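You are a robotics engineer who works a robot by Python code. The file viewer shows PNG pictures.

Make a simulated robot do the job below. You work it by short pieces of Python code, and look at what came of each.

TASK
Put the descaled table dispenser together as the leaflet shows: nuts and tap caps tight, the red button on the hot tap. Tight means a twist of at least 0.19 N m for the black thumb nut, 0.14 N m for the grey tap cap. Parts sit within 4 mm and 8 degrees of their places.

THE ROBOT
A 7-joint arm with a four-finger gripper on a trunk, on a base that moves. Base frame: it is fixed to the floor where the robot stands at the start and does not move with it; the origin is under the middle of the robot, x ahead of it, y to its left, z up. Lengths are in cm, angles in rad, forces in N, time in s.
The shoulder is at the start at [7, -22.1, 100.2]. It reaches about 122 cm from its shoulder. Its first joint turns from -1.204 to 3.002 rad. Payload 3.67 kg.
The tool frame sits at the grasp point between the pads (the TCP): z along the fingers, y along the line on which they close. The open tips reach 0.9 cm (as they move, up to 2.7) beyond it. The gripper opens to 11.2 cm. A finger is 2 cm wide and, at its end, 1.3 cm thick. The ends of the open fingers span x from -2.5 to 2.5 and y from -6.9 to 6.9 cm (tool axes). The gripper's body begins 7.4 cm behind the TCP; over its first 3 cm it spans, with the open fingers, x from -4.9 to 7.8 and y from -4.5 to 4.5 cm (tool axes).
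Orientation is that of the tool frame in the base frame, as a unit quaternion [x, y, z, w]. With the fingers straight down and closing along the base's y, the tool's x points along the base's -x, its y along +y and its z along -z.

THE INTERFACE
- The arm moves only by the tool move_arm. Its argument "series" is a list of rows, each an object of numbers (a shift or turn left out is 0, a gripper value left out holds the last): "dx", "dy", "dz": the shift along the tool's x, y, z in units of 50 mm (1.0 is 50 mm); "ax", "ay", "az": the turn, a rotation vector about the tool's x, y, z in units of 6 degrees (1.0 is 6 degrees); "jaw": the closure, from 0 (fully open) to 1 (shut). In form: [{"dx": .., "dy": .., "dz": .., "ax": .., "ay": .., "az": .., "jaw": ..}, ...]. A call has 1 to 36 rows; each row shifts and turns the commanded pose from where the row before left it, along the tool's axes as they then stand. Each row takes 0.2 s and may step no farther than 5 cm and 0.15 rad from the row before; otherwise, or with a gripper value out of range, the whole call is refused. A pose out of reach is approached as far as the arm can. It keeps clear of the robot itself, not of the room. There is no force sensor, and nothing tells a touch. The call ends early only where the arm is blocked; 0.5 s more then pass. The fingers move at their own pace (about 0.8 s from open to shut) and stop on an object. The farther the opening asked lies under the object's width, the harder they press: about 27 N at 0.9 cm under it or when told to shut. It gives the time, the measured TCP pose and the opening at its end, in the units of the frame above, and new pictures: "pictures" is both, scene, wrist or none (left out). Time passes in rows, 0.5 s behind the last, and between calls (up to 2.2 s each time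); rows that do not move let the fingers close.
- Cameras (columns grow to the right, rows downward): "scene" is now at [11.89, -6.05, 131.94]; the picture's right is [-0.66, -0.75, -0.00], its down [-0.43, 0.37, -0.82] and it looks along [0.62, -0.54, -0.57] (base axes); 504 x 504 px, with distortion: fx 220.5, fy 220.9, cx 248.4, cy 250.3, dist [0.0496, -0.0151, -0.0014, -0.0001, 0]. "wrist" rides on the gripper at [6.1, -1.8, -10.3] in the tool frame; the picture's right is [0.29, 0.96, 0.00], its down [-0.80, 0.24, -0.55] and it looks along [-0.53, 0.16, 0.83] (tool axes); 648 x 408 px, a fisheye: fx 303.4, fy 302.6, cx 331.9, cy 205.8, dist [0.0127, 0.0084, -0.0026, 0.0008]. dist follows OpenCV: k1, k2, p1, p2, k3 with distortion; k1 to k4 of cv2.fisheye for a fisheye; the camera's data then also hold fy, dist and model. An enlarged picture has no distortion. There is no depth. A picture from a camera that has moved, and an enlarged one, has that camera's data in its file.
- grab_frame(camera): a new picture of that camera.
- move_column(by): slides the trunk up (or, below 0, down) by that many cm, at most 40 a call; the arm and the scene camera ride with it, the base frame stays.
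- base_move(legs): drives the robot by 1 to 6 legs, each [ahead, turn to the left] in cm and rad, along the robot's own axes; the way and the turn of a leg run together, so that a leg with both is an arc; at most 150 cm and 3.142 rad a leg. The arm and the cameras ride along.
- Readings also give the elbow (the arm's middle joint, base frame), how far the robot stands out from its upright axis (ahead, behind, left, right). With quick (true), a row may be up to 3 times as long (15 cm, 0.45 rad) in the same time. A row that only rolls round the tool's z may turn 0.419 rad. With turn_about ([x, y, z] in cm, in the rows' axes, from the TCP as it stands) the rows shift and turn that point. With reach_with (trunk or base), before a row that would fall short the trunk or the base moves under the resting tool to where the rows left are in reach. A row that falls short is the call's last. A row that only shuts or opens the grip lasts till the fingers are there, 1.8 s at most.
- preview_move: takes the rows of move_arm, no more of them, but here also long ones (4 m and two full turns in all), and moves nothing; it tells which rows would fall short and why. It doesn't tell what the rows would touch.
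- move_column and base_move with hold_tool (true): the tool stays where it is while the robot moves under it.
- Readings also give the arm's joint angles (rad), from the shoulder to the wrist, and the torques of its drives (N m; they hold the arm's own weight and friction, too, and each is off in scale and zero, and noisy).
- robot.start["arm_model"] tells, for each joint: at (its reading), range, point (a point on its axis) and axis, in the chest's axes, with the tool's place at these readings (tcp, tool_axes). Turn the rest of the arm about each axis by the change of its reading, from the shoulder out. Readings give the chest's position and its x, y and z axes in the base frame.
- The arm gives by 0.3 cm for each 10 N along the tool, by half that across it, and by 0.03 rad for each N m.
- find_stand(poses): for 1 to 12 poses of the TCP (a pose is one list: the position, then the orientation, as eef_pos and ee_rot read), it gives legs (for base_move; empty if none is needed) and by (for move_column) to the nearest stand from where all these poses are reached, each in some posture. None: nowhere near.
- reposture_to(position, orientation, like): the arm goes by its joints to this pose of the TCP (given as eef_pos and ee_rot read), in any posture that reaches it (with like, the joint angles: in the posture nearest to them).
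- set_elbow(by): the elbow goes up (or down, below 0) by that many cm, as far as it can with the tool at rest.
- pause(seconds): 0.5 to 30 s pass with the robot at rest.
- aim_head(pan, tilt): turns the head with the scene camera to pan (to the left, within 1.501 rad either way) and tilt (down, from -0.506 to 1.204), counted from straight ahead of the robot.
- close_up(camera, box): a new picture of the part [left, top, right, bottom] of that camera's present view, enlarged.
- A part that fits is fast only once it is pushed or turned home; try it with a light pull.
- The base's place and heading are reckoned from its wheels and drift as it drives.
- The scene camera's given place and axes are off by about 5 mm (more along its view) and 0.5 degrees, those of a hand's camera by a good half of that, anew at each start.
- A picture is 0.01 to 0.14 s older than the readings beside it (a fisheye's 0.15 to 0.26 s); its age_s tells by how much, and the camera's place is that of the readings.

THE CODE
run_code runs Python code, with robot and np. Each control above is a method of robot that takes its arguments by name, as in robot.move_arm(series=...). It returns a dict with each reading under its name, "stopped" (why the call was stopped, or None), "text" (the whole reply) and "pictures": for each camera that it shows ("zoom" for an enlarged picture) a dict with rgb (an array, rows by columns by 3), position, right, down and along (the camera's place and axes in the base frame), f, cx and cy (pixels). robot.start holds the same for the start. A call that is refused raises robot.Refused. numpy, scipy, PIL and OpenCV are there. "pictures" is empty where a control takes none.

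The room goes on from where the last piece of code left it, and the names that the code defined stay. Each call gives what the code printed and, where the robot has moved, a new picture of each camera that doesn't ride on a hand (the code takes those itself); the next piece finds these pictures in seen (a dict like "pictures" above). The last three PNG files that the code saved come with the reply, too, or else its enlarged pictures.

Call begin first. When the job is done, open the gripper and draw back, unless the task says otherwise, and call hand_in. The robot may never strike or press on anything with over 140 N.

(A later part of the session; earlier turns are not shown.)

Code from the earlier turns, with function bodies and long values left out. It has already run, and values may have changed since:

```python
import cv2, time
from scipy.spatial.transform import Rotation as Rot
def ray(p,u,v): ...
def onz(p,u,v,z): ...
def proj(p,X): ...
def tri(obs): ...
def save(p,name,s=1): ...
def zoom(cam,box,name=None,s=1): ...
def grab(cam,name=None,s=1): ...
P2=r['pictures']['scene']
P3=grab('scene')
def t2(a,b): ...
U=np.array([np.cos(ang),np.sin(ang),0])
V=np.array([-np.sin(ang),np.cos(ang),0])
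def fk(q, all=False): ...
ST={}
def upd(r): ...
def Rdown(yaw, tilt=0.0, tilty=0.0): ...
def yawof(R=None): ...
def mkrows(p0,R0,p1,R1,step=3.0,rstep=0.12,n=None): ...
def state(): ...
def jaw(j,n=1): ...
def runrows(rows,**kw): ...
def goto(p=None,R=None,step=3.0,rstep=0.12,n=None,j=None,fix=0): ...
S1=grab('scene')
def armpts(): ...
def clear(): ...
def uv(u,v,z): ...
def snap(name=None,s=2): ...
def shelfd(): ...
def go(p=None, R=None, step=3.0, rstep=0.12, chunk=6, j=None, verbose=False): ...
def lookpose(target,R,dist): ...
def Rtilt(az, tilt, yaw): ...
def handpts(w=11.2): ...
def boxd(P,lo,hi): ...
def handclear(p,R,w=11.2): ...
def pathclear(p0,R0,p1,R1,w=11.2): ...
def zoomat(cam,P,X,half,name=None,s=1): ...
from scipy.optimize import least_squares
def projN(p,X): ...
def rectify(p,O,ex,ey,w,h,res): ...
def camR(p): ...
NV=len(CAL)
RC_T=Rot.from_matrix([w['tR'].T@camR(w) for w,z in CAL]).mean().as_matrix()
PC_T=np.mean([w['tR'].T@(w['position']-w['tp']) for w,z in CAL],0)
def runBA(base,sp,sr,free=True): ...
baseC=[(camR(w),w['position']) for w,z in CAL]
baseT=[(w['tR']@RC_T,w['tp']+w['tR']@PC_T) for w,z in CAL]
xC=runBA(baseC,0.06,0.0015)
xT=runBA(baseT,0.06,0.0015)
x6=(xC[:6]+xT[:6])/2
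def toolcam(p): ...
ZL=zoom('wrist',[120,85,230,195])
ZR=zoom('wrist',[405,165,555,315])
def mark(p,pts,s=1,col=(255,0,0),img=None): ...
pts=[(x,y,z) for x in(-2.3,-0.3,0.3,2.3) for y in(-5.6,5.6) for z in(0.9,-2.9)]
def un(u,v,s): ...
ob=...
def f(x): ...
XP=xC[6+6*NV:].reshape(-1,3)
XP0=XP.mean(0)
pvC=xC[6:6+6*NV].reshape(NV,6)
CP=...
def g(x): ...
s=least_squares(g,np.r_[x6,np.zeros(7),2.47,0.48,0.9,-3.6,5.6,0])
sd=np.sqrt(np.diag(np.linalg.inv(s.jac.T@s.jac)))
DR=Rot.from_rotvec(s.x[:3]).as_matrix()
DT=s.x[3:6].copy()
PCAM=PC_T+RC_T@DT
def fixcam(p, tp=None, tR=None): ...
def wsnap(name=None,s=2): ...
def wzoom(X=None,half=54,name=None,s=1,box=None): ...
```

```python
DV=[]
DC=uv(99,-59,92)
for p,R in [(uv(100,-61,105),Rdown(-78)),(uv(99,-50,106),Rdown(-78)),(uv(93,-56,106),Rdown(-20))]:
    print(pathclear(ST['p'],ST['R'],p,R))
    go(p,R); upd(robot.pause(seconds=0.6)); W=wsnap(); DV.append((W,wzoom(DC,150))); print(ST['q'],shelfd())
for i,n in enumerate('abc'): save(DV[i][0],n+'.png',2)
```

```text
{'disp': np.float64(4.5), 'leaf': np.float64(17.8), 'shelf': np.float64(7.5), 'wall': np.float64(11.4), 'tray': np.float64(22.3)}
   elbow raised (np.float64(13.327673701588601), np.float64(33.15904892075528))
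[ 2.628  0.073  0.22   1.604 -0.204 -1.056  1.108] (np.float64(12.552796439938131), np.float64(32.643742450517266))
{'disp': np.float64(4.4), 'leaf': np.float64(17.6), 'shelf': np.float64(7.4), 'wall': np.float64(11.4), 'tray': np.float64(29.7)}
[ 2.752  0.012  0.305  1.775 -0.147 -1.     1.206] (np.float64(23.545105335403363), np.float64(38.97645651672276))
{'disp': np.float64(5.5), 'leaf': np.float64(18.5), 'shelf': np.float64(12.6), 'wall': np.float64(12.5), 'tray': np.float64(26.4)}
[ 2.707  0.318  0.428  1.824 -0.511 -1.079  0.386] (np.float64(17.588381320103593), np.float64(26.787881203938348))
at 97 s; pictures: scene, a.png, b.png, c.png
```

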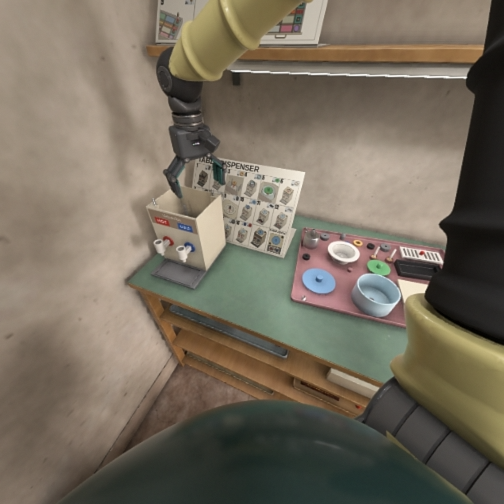

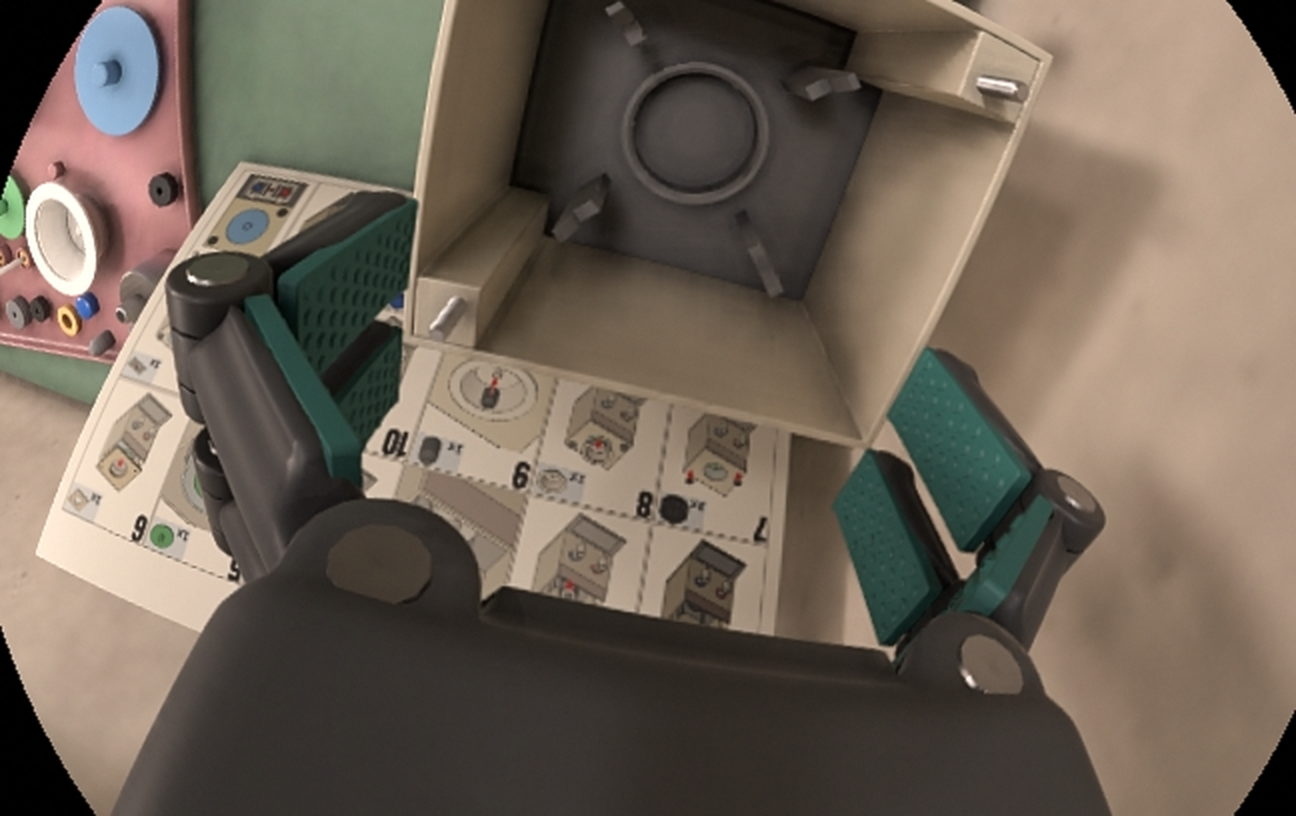

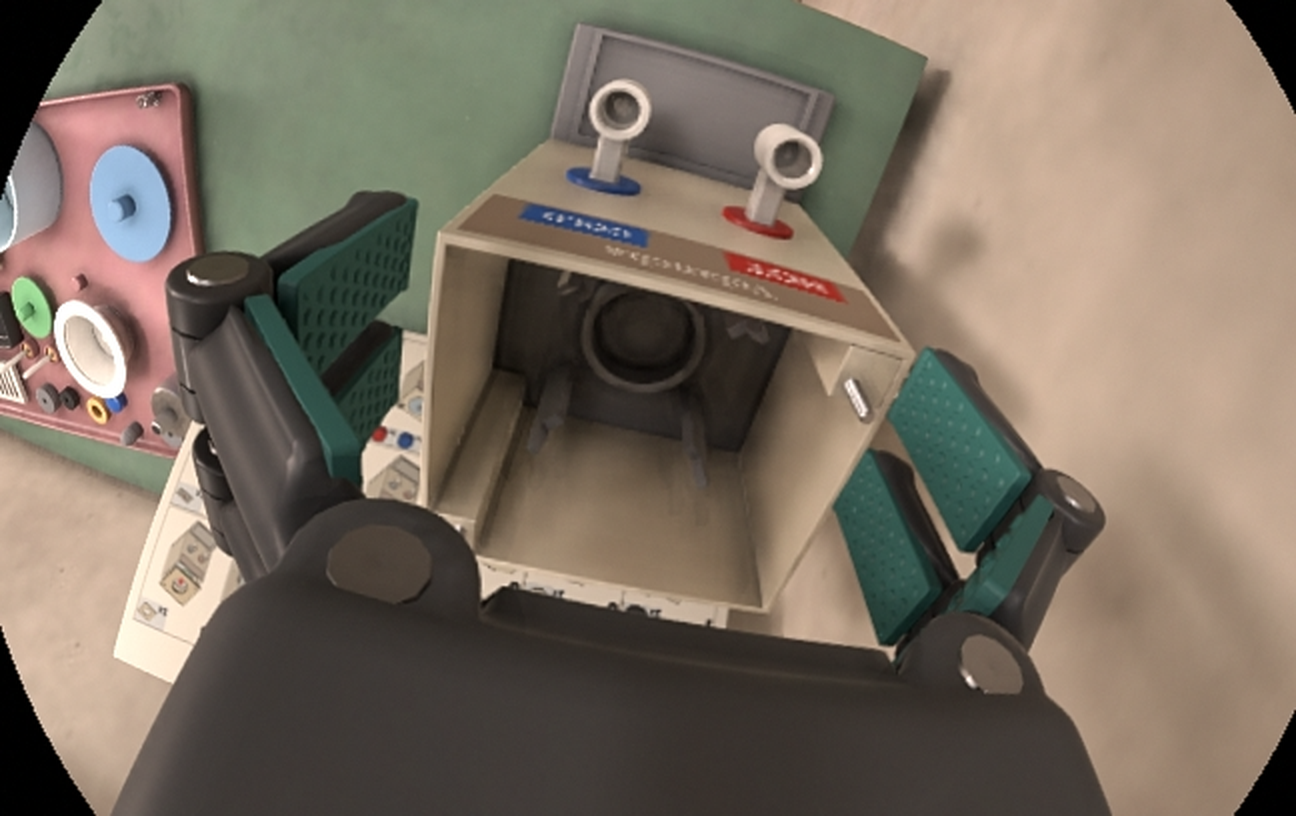

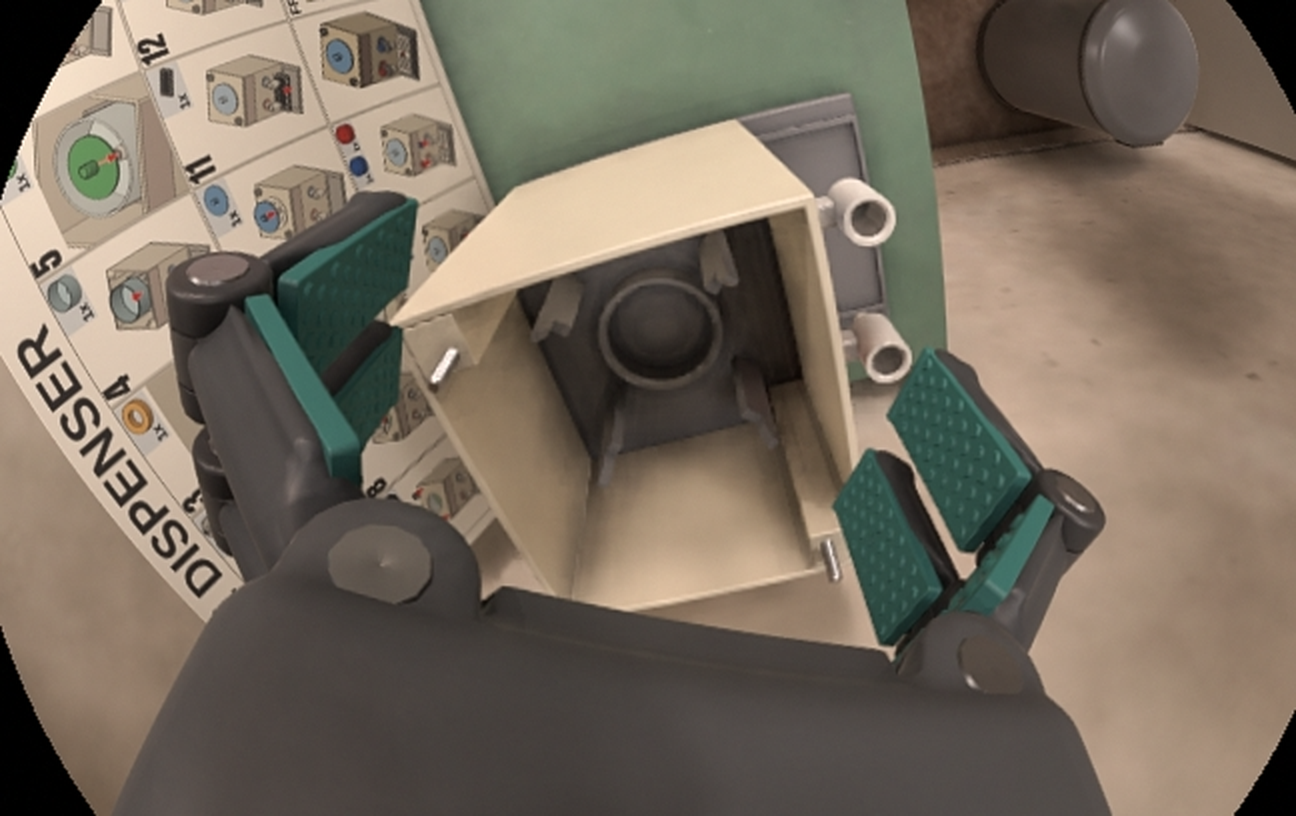

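```python
def T3(**k):
    pass
A,B,C=[d[0] for d in DV]
def tr(name,*o,s=2):
    X,r=tri([(p,*un(u,v,s)) for p,u,v in o]); print(name,X,'uv',round(X@U,2),round(X@V,2),'res',r); return X
cFL=tr('top front hot side',(A,1052,58),(B,915,354))
cFR=tr('top front cold side',(B,439,234),(C,815,197))
cBR=tr('top back cold',(A,403,341),(C,393,321))
cBL=tr('top back hot',(A,868,446),(B,767,611))
tr('studF tip',(A,1020,92),(B,865,413),(C,835,574))
tr('studB tip',(A,438,328),(C,435,384))
tr('ring',(A,696,132),(B,643,333),(C,660,332))
tr('cold tap',(B,620,110),(C,868,218)); tr('hot tap',(B,793,160),(C,887,360))
tr('post back hot',(A,775,292),(B,701,484),(C,605,481)); tr('post back cold',(A,560,235),(B,535,447),(C,540,335))
tr('base corner',(B,578,24),(C,849,94))
for p,R in [(uv(99,-44,100),Rdown(-78,10)),(uv(92,-45,98),Rtilt(-40,30,-50))]:
    print(pathclear(ST['p'],ST['R'],p,R))
```

```text
top front hot side [116.862 -26.948  98.024] uv 108.88 -50.28 res [0.083 0.083]
top front cold side [100.319 -30.869  98.458] uv 91.89 -50.73 res [0.008 0.008]
top back cold [103.841 -45.392  98.049] uv 92.36 -65.67 res [0.179 0.179]
top back hot [120.205 -41.383  98.161] uv 109.2 -65.09 res [0.069 0.069]
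studF tip [115.446 -29.136 100.047] uv 107.05 -52.13 res [0.156 0.121 0.075]
studB tip [105.188 -43.144 100.254] uv 94.14 -63.74 res [0.004 0.004]
ring [110.301 -36.164  86.835] uv 100.57 -57.96 res [0.095 0.17  0.078]
cold tap [103.588 -25.921  89.086] uv 96.1 -46.56 res [0.021 0.021]
hot tap [111.386 -24.054  89.086] uv 104.11 -46.32 res [0.036 0.036]
post back hot [115.492 -39.363  93.113] uv 105.0 -62.15 res [0.202 0.121 0.156]
post back cold [107.132 -41.312  93.145] uv 96.42 -62.35 res [0.194 0.061 0.158]
base corner [ 98.493 -23.518  76.996] uv 91.6 -43.16 res [0.033 0.033]
{'disp': np.float64(0.0), 'leaf': np.float64(18.4), 'shelf': np.float64(12.5), 'wall': np.float64(12.4), 'tray': np.float64(25.2)}
{'disp': np.float64(0.0), 'leaf': np.float64(18.4), 'shelf': np.float64(12.5), 'wall': np.float64(19.6), 'tray': np.float64(18.7)}
at 97 s; pictures: none, as the robot has not moved
```

```python
DA=np.radians(13.55); D0=(cFL+cFR+cBL+cBR)/4; D0[2]=0
def dd(a,b,z): return D0+a*np.array([np.cos(DA),np.sin(DA),0])+b*np.array([-np.sin(DA),np.cos(DA),0])+np.array([0,0,z])
def todd(X):
    X=np.asarray(X)-D0; return np.stack([X[...,0]*np.cos(DA)+X[...,1]*np.sin(DA),-X[...,0]*np.sin(DA)+X[...,1]*np.cos(DA),X[...,2]],-1)
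DTOP=[100.3]
def handclear(p,R,w=11.2):
    P=(R@handpts(w).T).T+p; Q=np.c_[P@U,P@V,P[:,2]]; D=todd(P)
    lf=min(boxd(Q,(67,-200,0),(114,-68.5-(z-76)*0.545,z)) for z in np.arange(76,104.5,1))
    return dict(disp=float(boxd(D,(-8.5,-7.5,0),(8.5,7.5,DTOP[0]))),tap=float(boxd(D,(-5.5,7,0),(5.5,13,90))),leaf=float(lf),shelf=float(boxd(Q,(-50,-100,127),(120,-73.5,170))),wall=float(min((119-Q[:,0]).min(),(Q[:,1]+98).min())),tray=float(boxd(Q,(5,-98,0),(70,-50,85))))
YD=np.degrees(DA)-90
for p,R in [(dd(0,16,106),Rdown(YD)),(dd(0,15,97),Rdown(YD,8)),(dd(-7,18,91),Rtilt(-45,50,-60))]:
    pc=pathclear(ST['p'],ST['R'],p,R); print(pc)
    if min(pc.values())<2.5: break
    go(p,R); upd(robot.pause(seconds=0.6)); W=wsnap(); DV.append((W,wzoom(dd(0,11,87),130))); print(ST['q'],shelfd())
for i,n in enumerate('abc'): save(DV[i+3][1],n+'.png',1.5)
```

```text
{'disp': 4.7, 'tap': 15.0, 'leaf': 18.4, 'shelf': 12.5, 'wall': 11.2, 'tray': 26.3}
[ 2.801 -0.058  0.391  1.827 -0.096 -0.979  1.262] (np.float64(31.64517965071434), np.float64(43.54173674440805))
{'disp': 4.9, 'tap': 6.3, 'leaf': 29.7, 'shelf': 26.6, 'wall': 10.9, 'tray': 26.2}
[ 2.751 -0.176  0.339  1.923 -0.15  -0.752  1.307] (np.float64(34.57241367352906), np.float64(46.539836398665095))
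{'disp': 4.8, 'tap': 4.6, 'leaf': 27.6, 'shelf': 29.3, 'wall': 11.4, 'tray': 18.4}
[ 2.354  0.279  0.878  2.416 -2.04  -1.339  2.688] (np.float64(20.26991265400391), np.float64(20.269912654003903))
at 107 s; pictures: scene, a.png, b.png, c.png
```

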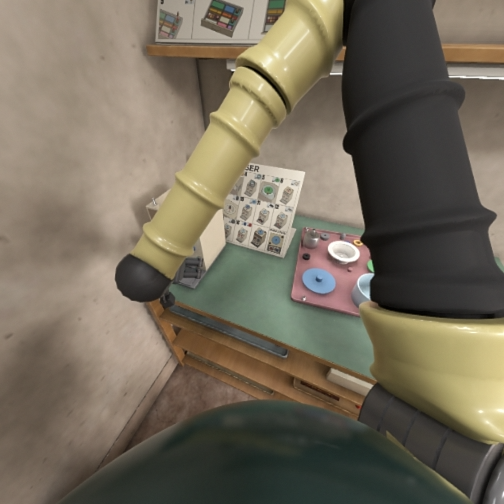

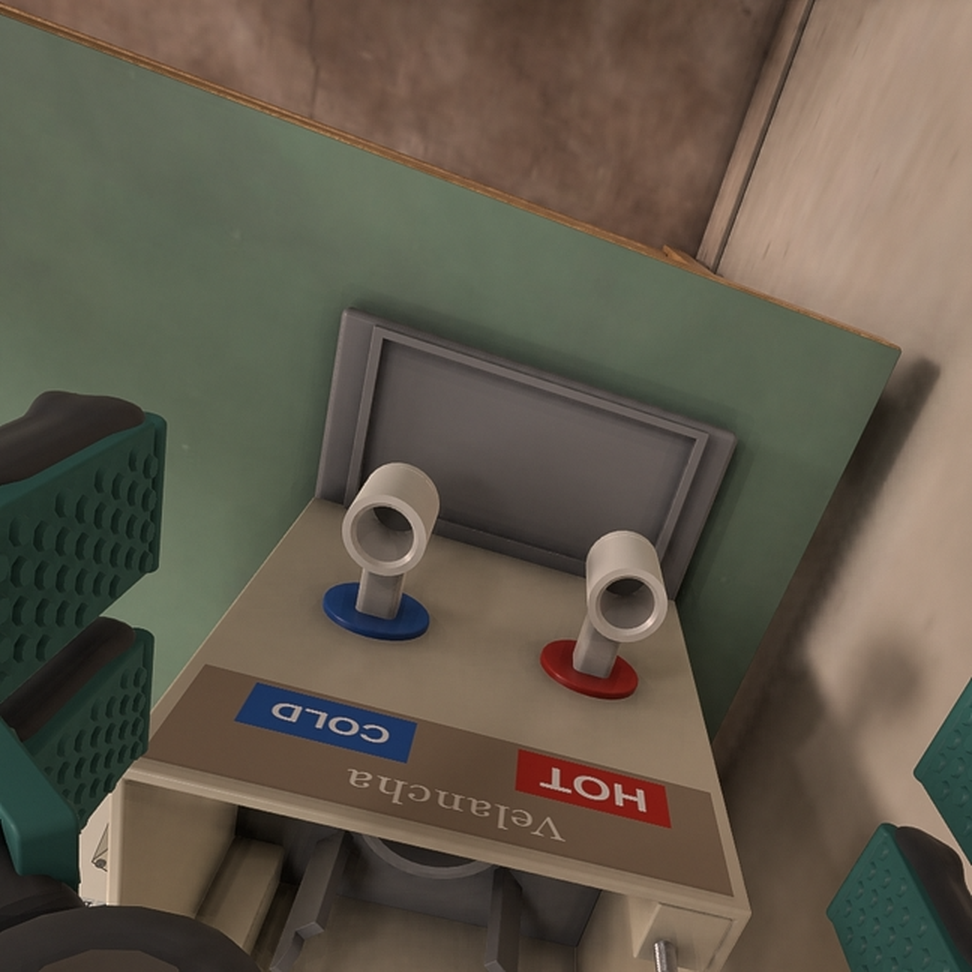

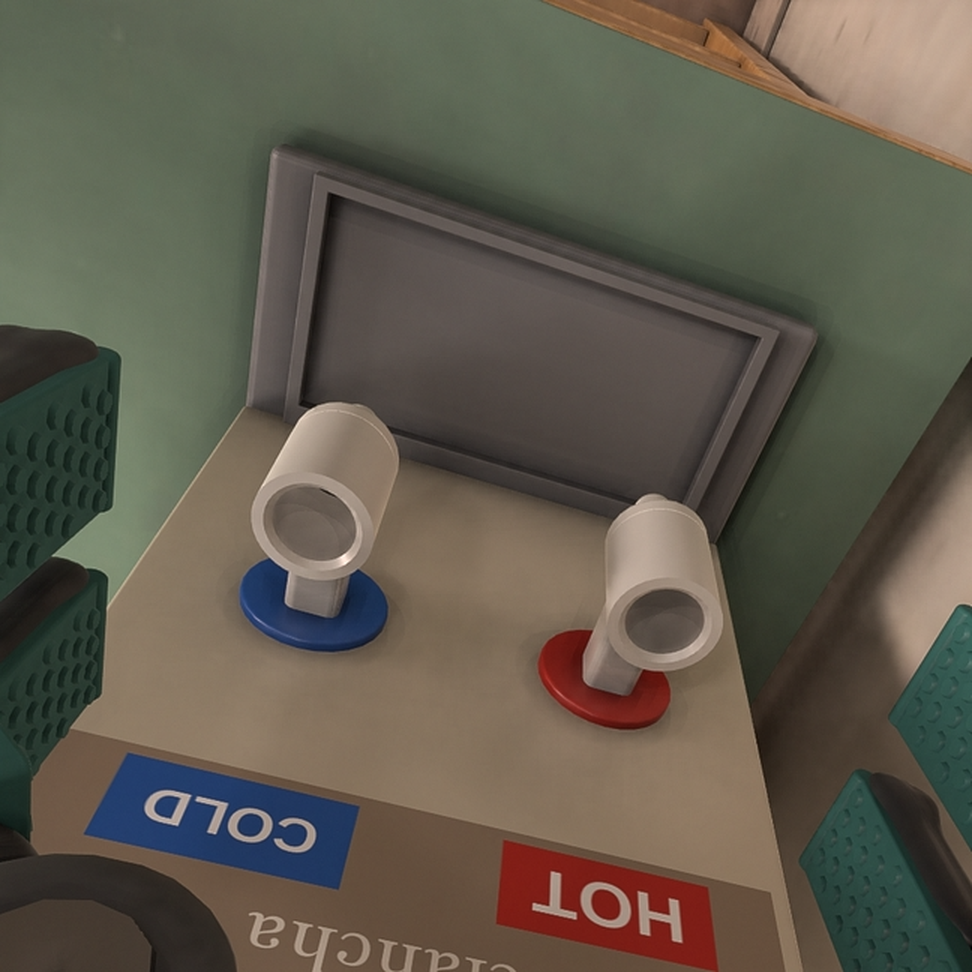

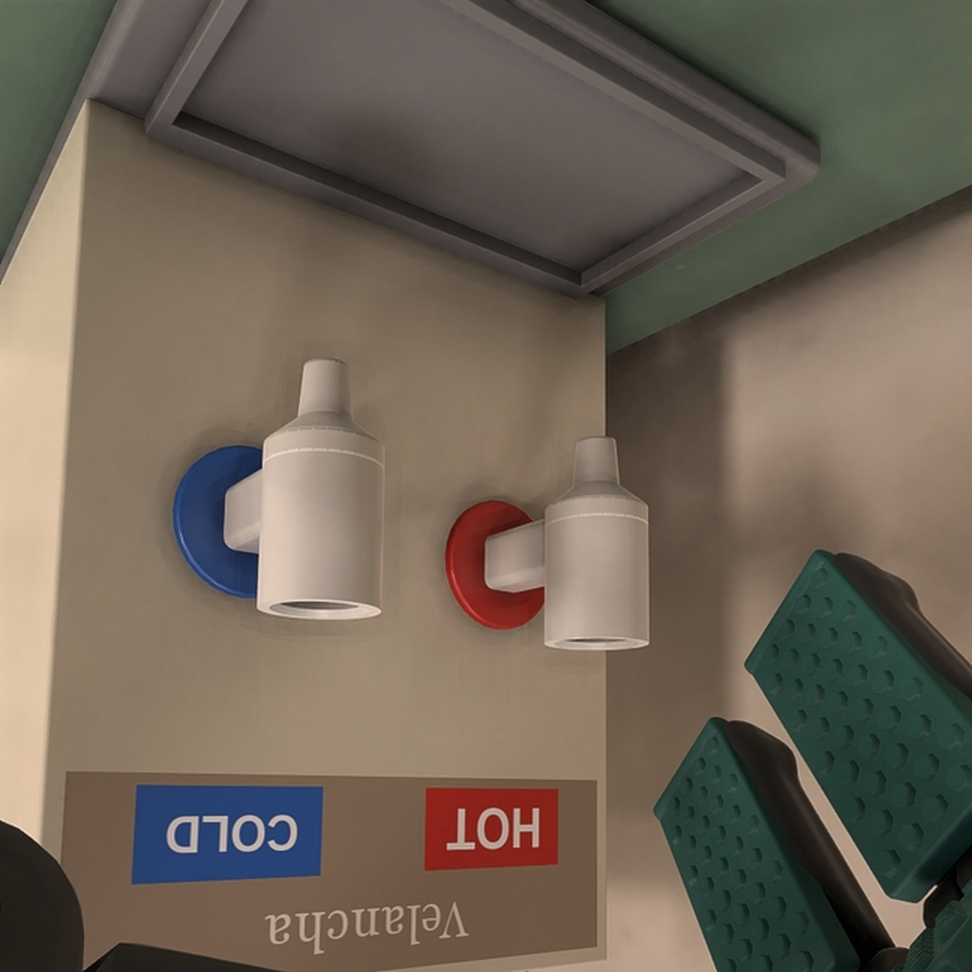

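```python
from scipy.ndimage import map_coordinates, gaussian_filter
def circ(c,r,a0=0,a1=360,n=60,R=None):
    a=np.radians(np.linspace(a0,a1,n,endpoint=(a1-a0<360)))
    P=np.c_[np.cos(a),np.sin(a),0*a]; T=np.c_[-np.sin(a),np.cos(a),0*a]
    if R is not None: P=P@R.T; T=T@R.T
    return np.array(c,float)+r*P,T
def seg(a,b,n=20,m=0.05):
    a=np.array(a,float);b=np.array(b,float);t=np.linspace(m,1-m,n)[:,None]
    return a+(b-a)*t,np.tile((b-a)/np.linalg.norm(b-a),(n,1))
def cat(*cs): return np.vstack([c[0] for c in cs]),np.vstack([c[1] for c in cs])
def sil(p,c,r,z0,z1,n=12,ax=(0,0,1)):
    # silhouette lines of an upright cylinder
    ax=np.array(ax,float); c=np.array([c[0],c[1],0.]) if len(c)==2 else np.array(c,float)
    d=p['position']-c; d=d-(d@ax)*ax; L=np.linalg.norm(d); d/=L; t=np.cross(ax,d); k=r/L
    return cat(*[seg(c+r*(k*d+s*np.sqrt(1-k*k)*t)+ax*z0,c+r*(k*d+s*np.sqrt(1-k*k)*t)+ax*z1,n) for s in(-1,1)])
def findedges(p,P,T,rng,sig=1.0):
    key='sm%g'%sig
    if key not in p: p[key]=gaussian_filter(p['rgb'].astype(float),(sig,sig,0))
    I=p[key]; a=projN(p,P); t=projN(p,P+0.01*T)-a; t/=np.linalg.norm(t,axis=1)[:,None]; n=np.c_[-t[:,1],t[:,0]]
    s=np.arange(-rng-1,rng+1.01,0.5); pr=0
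    for o in(-2,0,2):
        Q=a[:,None]+s[None,:,None]*n[:,None]+o*t[:,None]
        pr=pr+np.stack([map_coordinates(I[...,c],[Q[...,1],Q[...,0]],order=1,mode='nearest') for c in range(3)],-1)/3
    g=np.linalg.norm(pr[:,2:]-pr[:,:-2],axis=-1); s=s[1:-1]
    gw=g*np.exp(-0.5*(s/(rng*0.9))**2); ispk=np.zeros_like(g,bool); ispk[:,1:-1]=(g[:,1:-1]>=g[:,2:])&(g[:,1:-1]>=g[:,:-2])
    k=np.clip(np.argmax(gw*ispk,1),1,len(s)-2); i=np.arange(len(a))
    g0,g1,g2=g[i,k-1],g[i,k],g[i,k+1]; off=s[k]+0.5*0.5*(g0-g2)/np.minimum(g0-2*g1+g2,-1e-6)
    H,Wd=I.shape[:2]; ok=(a[:,0]>3)&(a[:,1]>3)&(a[:,0]<Wd-4)&(a[:,1]<H-4)&(g1>2.0)&ispk[i,k]
    return a+np.clip(off,-rng,rng)[:,None]*n,n,ok
def efit(model,x0,views,rngs=(10,6,3,2),prior=None,show=None,s=1.0,quiet=False):
    # model(x,i) -> (points,tangents) for view i; prior: sd per parameter
    x=np.array(x0,float); x00=x.copy(); pr=np.full(len(x),1e3) if prior is None else np.array(prior,float)
    for rng in rngs:
        E=[findedges(p,*model(x,i),rng) for i,p in enumerate(views)]
        def f(x):
            return np.r_[np.concatenate([((projN(p,model(x,i)[0])-E[i][0])*E[i][1]).sum(1)[E[i][2]] for i,p in enumerate(views)]),(x-x00)/pr]
        so=least_squares(f,x,loss='cauchy',f_scale=max(0.7,rng/4)); x=so.x
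    r=so.fun[:-len(x)]
    if not quiet: print('fit',x,'n',len(r),'med|r| %.2f'%np.median(np.abs(r)),'inl %.2f'%np.mean(np.abs(r)<1))
    if show:
        ims=[]
        for i,p in enumerate(views):
            P=model(x,i)[0]; a=projN(p,P); H,Wd=p['rgb'].shape[:2]
            c=(a.min(0)+a.max(0))/2; h=int(min(max((a.max(0)-a.min(0)).max()*0.65,40),min(H,Wd)//2))
            x0_=int(np.clip(c[0]-h,0,Wd-2*h)); y0_=int(np.clip(c[1]-h,0,H-2*h)); N=int(min(900,1500/min(len(views),3))*s)
            q=dict(p); q['rgb']=p['rgb'][y0_:y0_+2*h,x0_:x0_+2*h]; q['cx']=p['cx']-x0_; q['cy']=p['cy']-y0_
            ims.append(cv2.resize(mark(q,P,N/(2*h)),(N,N)))
        while len(ims)>3 and len(ims)%3: ims.append(ims[0]*0)
        save(np.vstack([np.hstack(ims[i:i+3]) for i in range(0,len(ims),3)]),show)
    return x
ZV=[d[1] for d in DV]
a_,b_,c_=ZV[3:6]
t1=tr('cold',(a_,384,535),(b_,310,526),(c_,319,608),s=1.5); t2_=tr('hot',(a_,627,604),(b_,665,623),(c_,597,642),s=1.5)
print(todd(t1),todd(t2_))
vs=[ZV[1],ZV[2],a_,b_,c_]
xt=efit(lambda x,i:cat(circ([x[0],x[1],x[4]],x[5]),circ([x[2],x[3],x[4]],x[5])),[*t1[:2],*t2_[:2],89.05,1.2],vs,(5,3,2),show='a.png')
print(todd([xt[0],xt[1],xt[4]]),todd([xt[2],xt[3],xt[4]]),np.degrees(np.arctan2(xt[3]-xt[1],xt[2]-xt[0])))
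for n,o in dict(frameIn1=((a_,384,339),(b_,329,194)),frameIn2=((a_,695,441),(b_,759,338),(c_,760,179)),frameIn3=((b_,299,405),(c_,175,122)),bodybot=((a_,317,498),(b_,246,407),(c_,88,99)),bodybot2=((a_,676,601),(b_,718,543),(c_,605,298)),spoutC=((c_,326,361),),).items():
    if len(o)>1: print(todd(tr(n,*o,s=1.5)))
```

```text
cold [103.658 -25.899  89.397] uv 96.17 -46.55 res [0.07  0.076 0.06 ]
hot [111.394 -23.985  89.373] uv 104.13 -46.26 res [0.064 0.054 0.037]
[-4.063 11.522 89.397] [ 3.906 11.569 89.373]
fit [103.669 -25.824 111.46  -24.078  89.204   1.29 ] n 464 med|r| 0.83 inl 0.59
[-4.034 11.592 89.204] [ 3.949 11.463 89.204] 12.627593967033203
frameIn1 [100.32  -23.61   77.043] uv 93.37 -43.63 res [0.024 0.024]
[-6.771 14.529 77.043]
frameIn2 [113.164 -20.329  77.642] uv 106.62 -43.04 res [0.079 0.075 0.031]
[ 6.484 14.709 77.642]
frameIn3 [101.902 -29.545  77.73 ] uv 93.71 -49.76 res [0.068 0.068]
[-6.623  8.388 77.73 ]
bodybot [100.424 -30.863  77.279] uv 91.99 -50.75 res [0.066 0.073 0.011]
[-8.37   7.453 77.279]
bodybot2 [116.724 -26.83   77.173] uv 108.77 -50.13 res [0.06  0.077 0.021]
[ 8.422  7.556 77.173]
at 107 s; pictures: a.png
```

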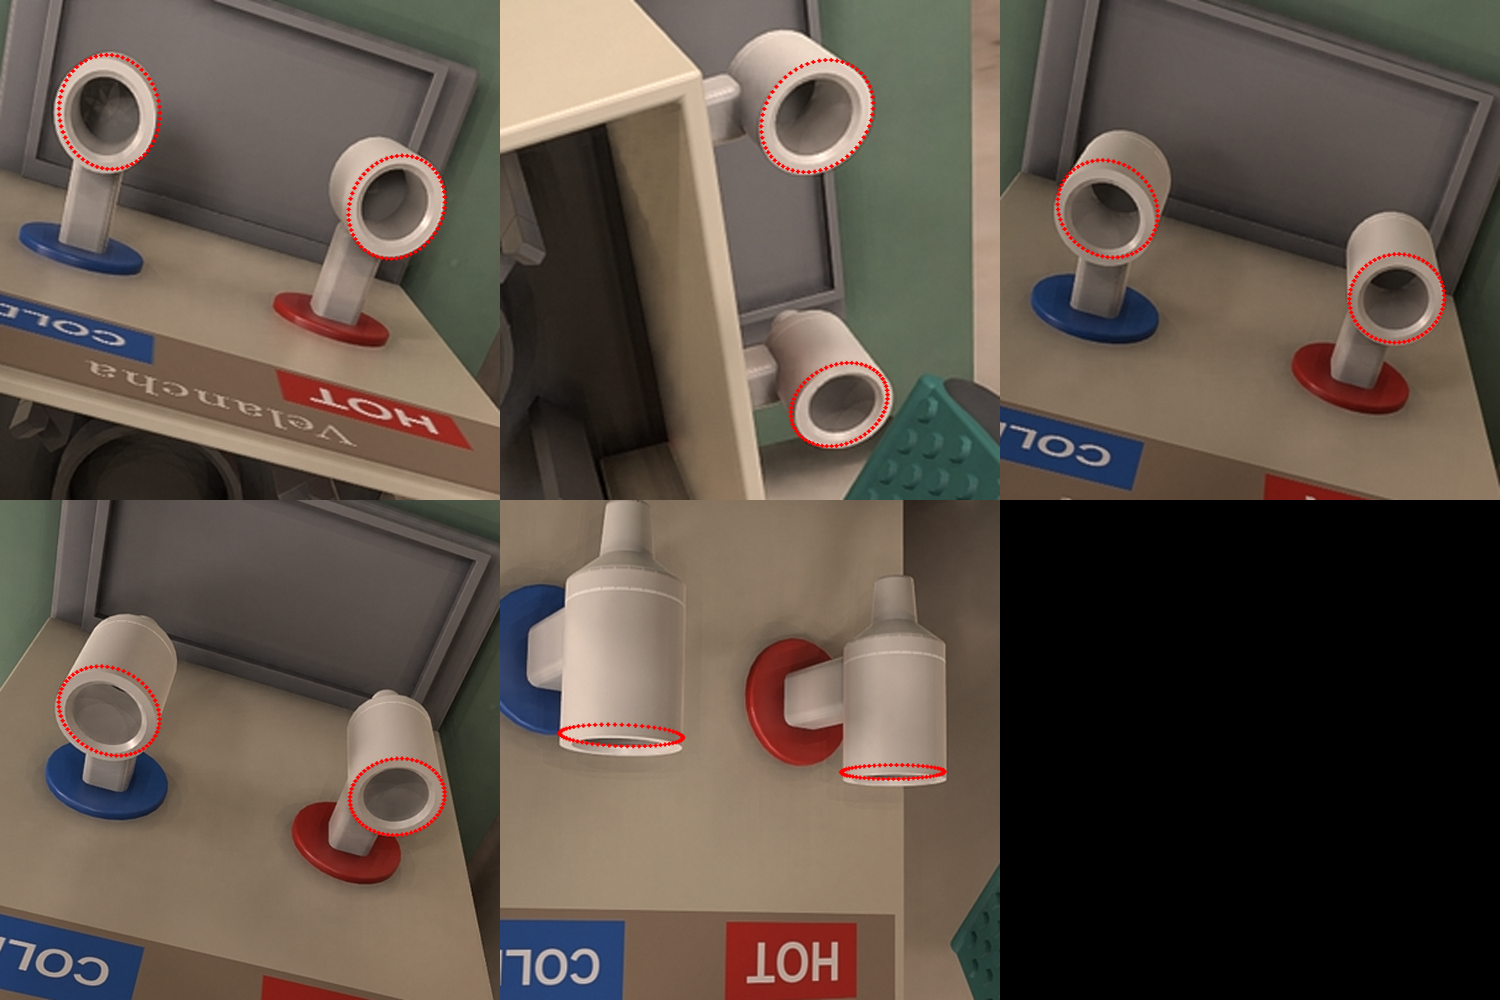

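```python
def shifted(p,t):
    q=dict(p); q['position']=p['position']+t; return q
def showfit(views,curves,name,s=1.0,cols=3):
    ims=[]
    for p,P in zip(views,curves):
        a=projN(p,P); H,Wd=p['rgb'].shape[:2]; a=np.clip(a,0,[Wd,H])
        c=(a.min(0)+a.max(0))/2; h=int(min(max((a.max(0)-a.min(0)).max()*0.65,30),min(H,Wd)//2))
        x0_=int(np.clip(c[0]-h,0,Wd-2*h)); y0_=int(np.clip(c[1]-h,0,H-2*h)); N=int(min(800,1500/min(len(views),cols))*s)
        q=dict(p); q['rgb']=np.ascontiguousarray(p['rgb'][y0_:y0_+2*h,x0_:x0_+2*h]); q['cx']=p['cx']-x0_; q['cy']=p['cy']-y0_
        ims.append(cv2.resize(mark(q,P,N/(2*h)),(N,N)))
    while len(ims)>cols and len(ims)%cols: ims.append(ims[0]*0)
    save(np.vstack([np.hstack(ims[i:i+cols]) for i in range(0,len(ims),cols)]),name)
def efit(model,x0,views,rngs=(10,6,3,2),prior=None,show=None,s=1.0,quiet=False,vsd=0.05):
    n=len(x0); nv=len(views); multi=nv>1 and vsd>0
    x=np.r_[np.array(x0,float),np.zeros(3*nv if multi else 0)]; x00=x.copy()
    pr=np.r_[np.full(n,1e3) if prior is None else np.array(prior,float),np.full(3*nv if multi else 0,vsd)]
    def vw(x,i): return shifted(views[i],x[n+3*i:n+3*i+3]) if multi else views[i]
    for p in views:
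        if 'sm1' not in p: p['sm1']=gaussian_filter(p['rgb'].astype(float),(1,1,0))
    for rng in rngs:
        E=[findedges(vw(x,i),*model(x[:n],i),rng) for i in range(nv)]
        fs=max(0.7,rng/4)
        def f(x):
            r=np.concatenate([((projN(vw(x,i),model(x[:n],i)[0])-E[i][0])*E[i][1]).sum(1)[E[i][2]] for i in range(nv)])
            r=np.sign(r)*fs*np.sqrt(np.log1p((r/fs)**2))
            return np.r_[r,(x-x00)/pr]
        so=least_squares(f,x,x_scale=0.05,max_nfev=30); x=so.x
    r=so.fun[:-len(x)]
    if not quiet: print('fit',x[:n],'n',len(r),'med|r| %.2f'%np.median(np.abs(r)),'inl %.2f'%np.mean(np.abs(r)<0.75),('vshift %.3f'%np.abs(x[n:]).max()) if multi else '')
    if show: showfit([vw(x,i) for i in range(nv)],[model(x[:n],i)[0] for i in range(nv)],show,s)
    ST['vs']=x[n:].reshape(-1,3)
    return x[:n]
def rectc(c,ang,ha,hb,z,n=15,sides=(0,1,2,3)):
    e1=np.array([np.cos(ang),np.sin(ang),0]);e2=np.array([-np.sin(ang),np.cos(ang),0]);c=np.array([c[0],c[1],z])
    K=[c+ha*e1+hb*e2,c-ha*e1+hb*e2,c-ha*e1-hb*e2,c+ha*e1-hb*e2]
    return cat(*[seg(K[i],K[(i+1)%4],n) for i in sides])
def dmodel(x,i):
    c=np.array([x[0],x[1],0]);an=x[2]/10;e1=np.array([np.cos(an),np.sin(an),0]);e2=np.array([-np.sin(an),np.cos(an),0]);Z=np.array([0,0,1.])
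    cs=[]
    if i in(0,1,2,3): cs.append(rectc(c,an,x[3],x[4],x[5],25,sides=[(1,2,3),(0,1,3),(0,1,2),(0,)][i]))
    if i>0:
        for s_ in(-1,1): cs.append(circ(c+s_*x[6]*e1+x[7]*e2+x[8]*Z,x[9],n=30))
    if i in(3,4,5): cs.append(rectc(c+x[10]*e2,an,x[11],x[12],x[13],12,sides=(0,1,3)))
    if i<3: cs+= [circ(c+x[14]*Z,x[15],n=40)]
    return cat(*cs)
x0=[D0[0],D0[1],DA*10,8.45,7.47,98.2,4.0,11.55,89.4,1.25,11.55,6.55,3.15,77.7,86.8,3.3]
print(np.linalg.norm(onz(A,*un(768,132,2),86.8)-onz(A,*un(623,132,2),86.8))/2)
showfit(ZV,[dmodel(np.array(x0),i)[0] for i in range(6)],'a.png')
```

```text
3.3343631485455147
at 107 s; pictures: a.png
```

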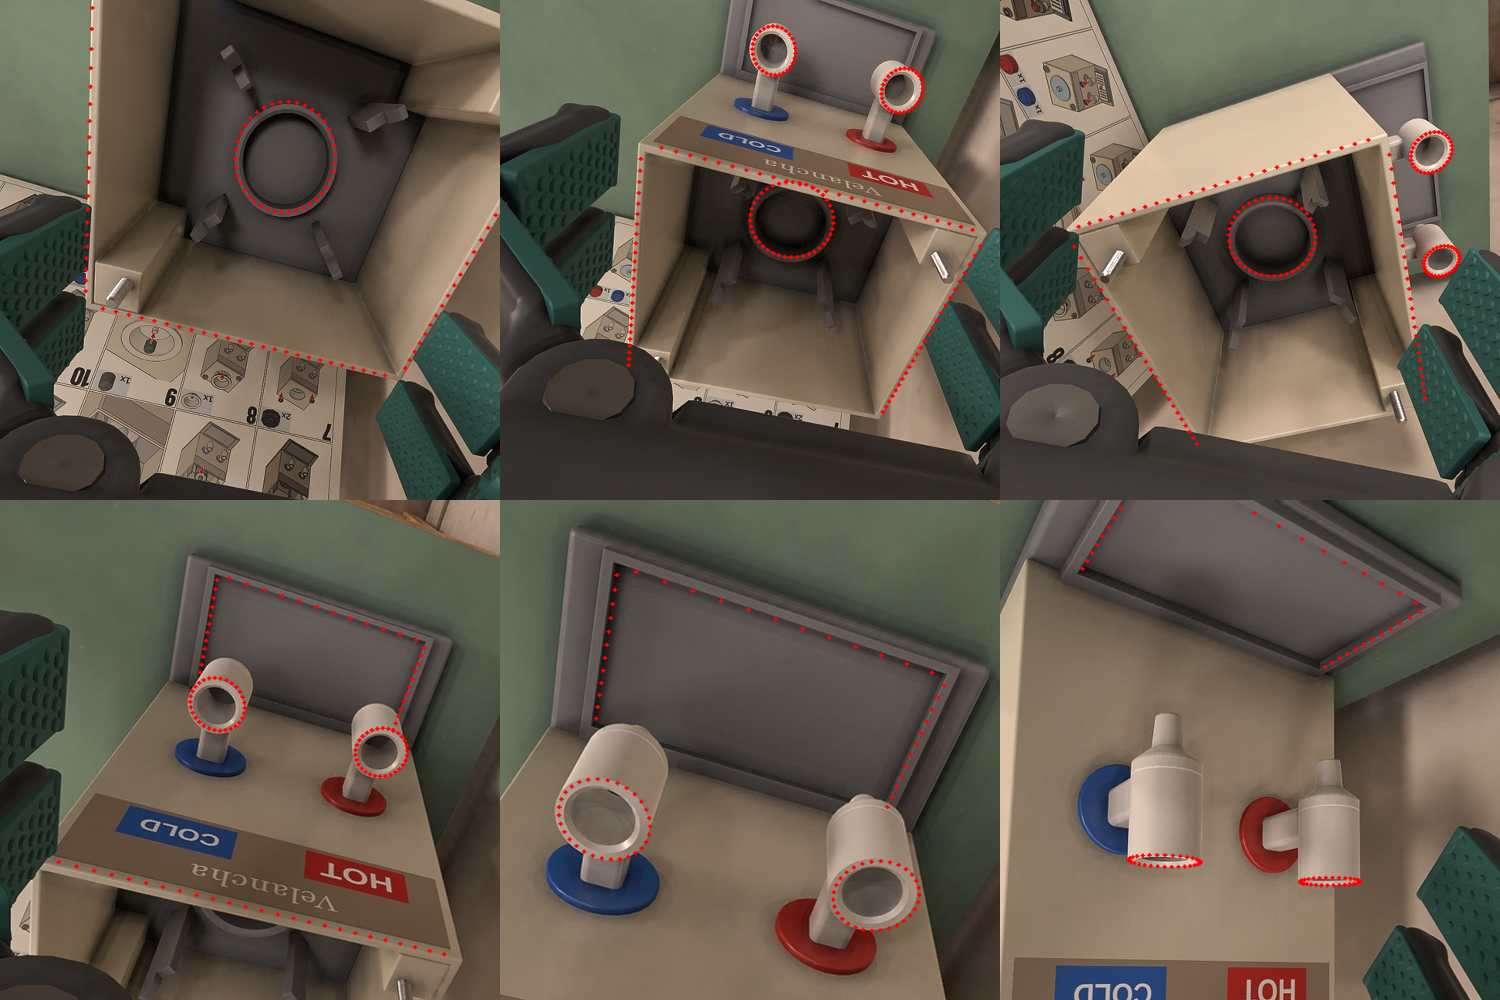

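```python
x0[5]=98.35; x0[3]=8.4; x0[4]=7.45
xd=efit(dmodel,x0,ZV,(5,3,2,2),show='a.png'); print(ST['vs']); print(np.degrees(xd[2]/10))
```

```text
fit [ 110.287  -36.12     2.407    8.432    7.471   98.341    3.989   11.453   89.393    1.293  193.329    6.731 -178.603   77.682   86.635    3.287] n 650 med|r| 0.23 inl 0.87 vshift 0.084
[[-0.057  0.068 -0.049]
 [ 0.084 -0.015 -0.017]
 [-0.016 -0.042  0.044]
 [-0.006  0.033 -0.01 ]
 [ 0.037 -0.023  0.044]
 [-0.042 -0.021 -0.012]]
13.791179307874268
at 107 s; pictures: a.png
```

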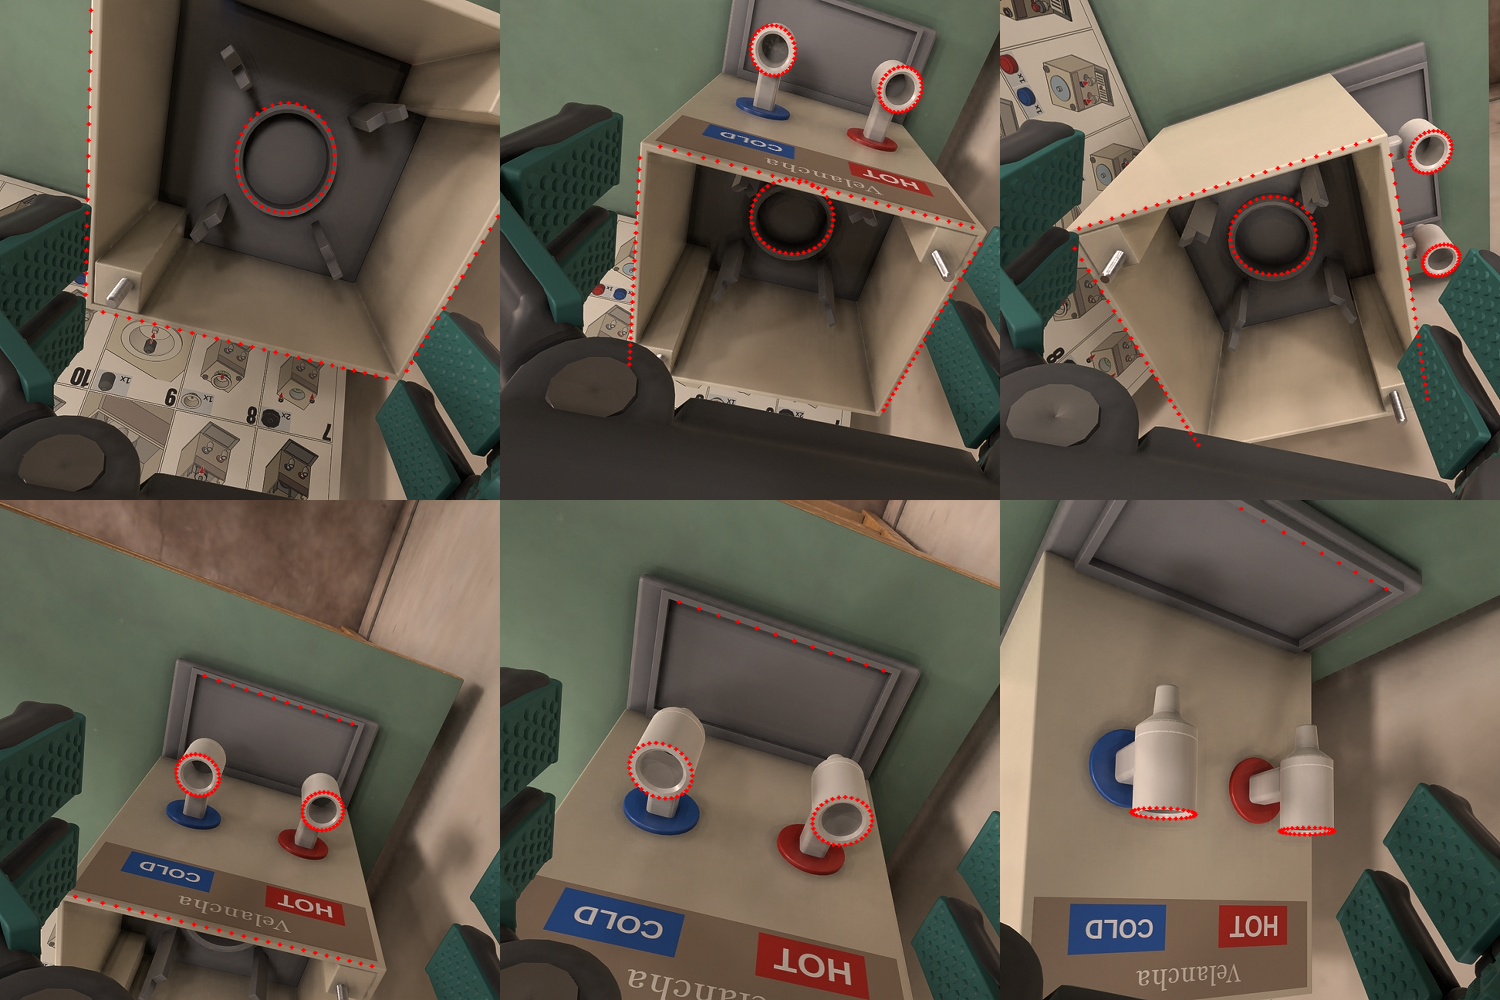

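```python
D0=np.array([xd[0],xd[1],0]); DA=xd[2]/10; YD=np.degrees(DA)-90
print('lampL',(lambda X:(X[0]@U,X[0]@V,X[0][2],X[1]))(tri([(P2,180,152.5),(P3,(1375-1008)/2,184),(S1,231,107.5)])))
def go(p=None,R=None,step=3.0,rstep=0.12,chunk=5,j=None,verbose=False,lim=9.5):
    p1=ST['p'].copy() if p is None else np.array(p,float); R1=ST['R'] if R is None else R
    rows=mkrows(ST['p'],ST['R'],p1,R1,step,rstep)
    if j is not None:
        for x in rows: x['jaw']=float(j)
    for i in range(0,len(rows),chunk):
        r=upd(robot.move_arm(series=rows[i:i+chunk]))
        if r.get('stopped'): raise RuntimeError(r['stopped'])
        d,de=shelfd()
        if verbose: print('   shelf',round(d,1),round(de,1),r['elbow'],ST['q'])
        if d<lim or de<lim+3: raise RuntimeError('near shelf %s'%(shelfd(),))
go(dd(-12,20,104),Rdown(-72),verbose=True)
r=upd(robot.move_column(by=-16,hold_tool=True)); state(); print(shelfd())
go(uv(66,-58,100),Rdown(-72),verbose=True); state()
```

```text
lampL (np.float64(90.77581899485529), np.float64(-74.16451664938238), np.float64(129.16859424258286), array([0.239, 0.2  , 0.06 ]))
   shelf 15.2 15.2 [60.83, -46.77, 138.11] [ 2.435  0.532  1.042  2.271 -1.33  -1.22   2.203]
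   shelf 12.4 12.4 [57.87, -50.52, 135.66] [ 2.4    0.63   1.127  2.149 -0.967 -1.332  2.028]
Traceback (most recent call last):
  File "code28", line 15, in <module>
    go(dd(-12,20,104),Rdown(-72),verbose=True)
    ~~^^^^^^^^^^^^^^^^^^^^^^^^^^^^^^^^^^^^^^^^
  File "code28", line 14, in go
    if d<lim or de<lim+3: raise RuntimeError('near shelf %s'%(shelfd(),))
                          ^^^^^^^^^^^^^^^^^^^^^^^^^^^^^^^^^^^^^^^^^^^^^^^
RuntimeError: near shelf (np.float64(12.368730285197707), np.float64(12.368730285197707))
at 110 s; pictures: scene
```

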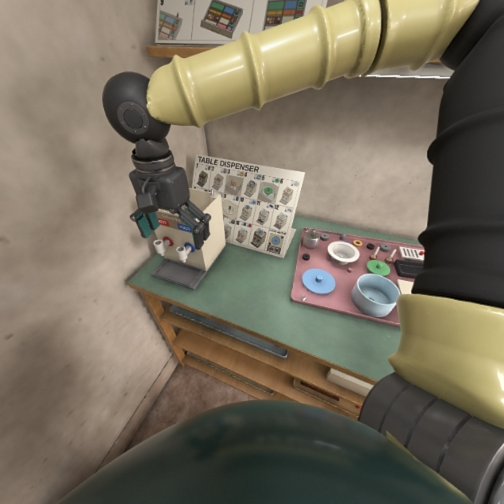

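```python
upd(robot.set_elbow(by=8)); state(); print(shelfd())
for k in range(3):
    upd(robot.move_column(by=-7,hold_tool=True)); state(); print(shelfd())
```

```text
t 111.2 p [ 93.74 -19.65 103.83] yaw -71.70 zaxis [-0.002 -0.003 -1.   ] w 11.17 
  q [ 2.611  0.517  0.88   2.147 -0.813 -1.159  1.878] tq [ 29.05  -5.5   11.84 -12.91   0.04   0.15  -0.2 ] elbow [55.93, -43.34, 143.18] chest [49.82, 11.86, 104.12]
(np.float64(19.31013285523352), np.float64(19.31013285523352))
t 113.0 p [ 93.8  -19.7  103.99] yaw -71.70 zaxis [ 0.001 -0.006 -1.   ] w 11.17 
  q [ 2.67   0.532  0.929  2.072 -0.73  -1.279  1.829] tq [ 27.07  -6.15  10.75 -14.23   0.01   0.24  -0.2 ] elbow [53.24, -42.87, 137.6] chest [49.69, 11.88, 97.22]
(np.float64(20.632199401039784), np.float64(20.63219940103979))
t 114.8 p [ 93.9  -19.56 103.91] yaw -71.70 zaxis [-0.002 -0.003 -1.   ] w 11.17 
  q [ 2.714  0.534  0.97   1.979 -0.665 -1.398  1.787] tq [ 26.72  -6.37  10.7  -15.03   0.09   0.18  -0.23] elbow [51.54, -41.83, 131.76] chest [49.74, 11.85, 90.47]
(np.float64(21.832783721937716), np.float64(21.832783721937716))
t 116.5 p [ 93.69 -19.49 103.88] yaw -71.70 zaxis [-0.002 -0.006 -1.   ] w 11.17 
  q [ 2.752  0.522  1.007  1.869 -0.607 -1.517  1.749] tq [ 25.68  -5.79  10.23 -15.42   0.07   0.26  -0.2 ] elbow [50.57, -40.58, 126.1] chest [49.84, 11.79, 83.42]
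(np.float64(23.319216746795654), np.float64(23.319216746795654))
at 116 s; pictures: scene
```

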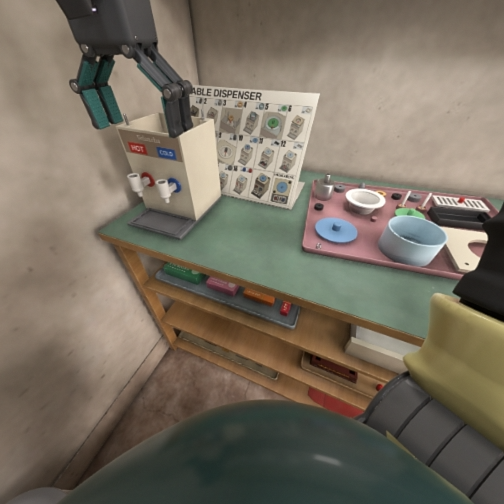

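```python
def lowd():
    P,t=armpts(); S=np.vstack([np.linspace(P[1],P[3],20),np.linspace(P[3],P[5],25)]); Q=np.c_[S@U,S@V,S[:,2]]
    lf=min(boxd(Q,(67,-200,0),(114,-68.5-(z-76)*0.545,z)) for z in np.arange(76,104.5,2))
    return float(min(boxd(Q,(-50,-100,0),(120,-37.5,76)),boxd(Q,(5,-98,0),(70,-50,84)),lf,boxd(todd(S),(-8.5,-7.5,0),(8.5,7.5,101))))
def go(p=None,R=None,step=3.0,rstep=0.12,chunk=5,j=None,verbose=False,lim=9.5):
    p1=ST['p'].copy() if p is None else np.array(p,float); R1=ST['R'] if R is None else R
    rows=mkrows(ST['p'],ST['R'],p1,R1,step,rstep)
    if j is not None:
        for x in rows: x['jaw']=float(j)
    for i in range(0,len(rows),chunk):
        r=upd(robot.move_arm(series=rows[i:i+chunk]))
        if r.get('stopped'): raise RuntimeError(r['stopped'])
        d,de=shelfd(); dl=lowd()
        if verbose: print('   shelf %.1f %.1f low %.1f'%(d,de,dl),r['elbow'],ST['q'],r['chest position'][2])
        if d<lim or de<lim+3 or dl<10: raise RuntimeError('arm near something %s %s'%(shelfd(),dl))
go(uv(60,-64,97),Rdown(-72),verbose=True); upd(robot.pause(seconds=0.6))
TV=[wsnap('a.png')]
```

```text
shelf 19.1 19.1 low 17.4 [41.4, -50.04, 117.66] [ 2.766  0.813  0.976  1.993 -0.756 -1.628  1.702] 83.2
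   shelf 16.8 24.3 low 14.3 [32.39, -55.3, 106.74] [ 2.787  1.108  0.953  2.033 -0.92  -1.813  1.588] 83.17
   shelf 12.7 29.7 low 10.7 [28.14, -57.04, 100.43] [ 2.824  1.258  0.916  2.011 -1.019 -1.929  1.478] 83.12
at 121 s; pictures: scene, a.png
```

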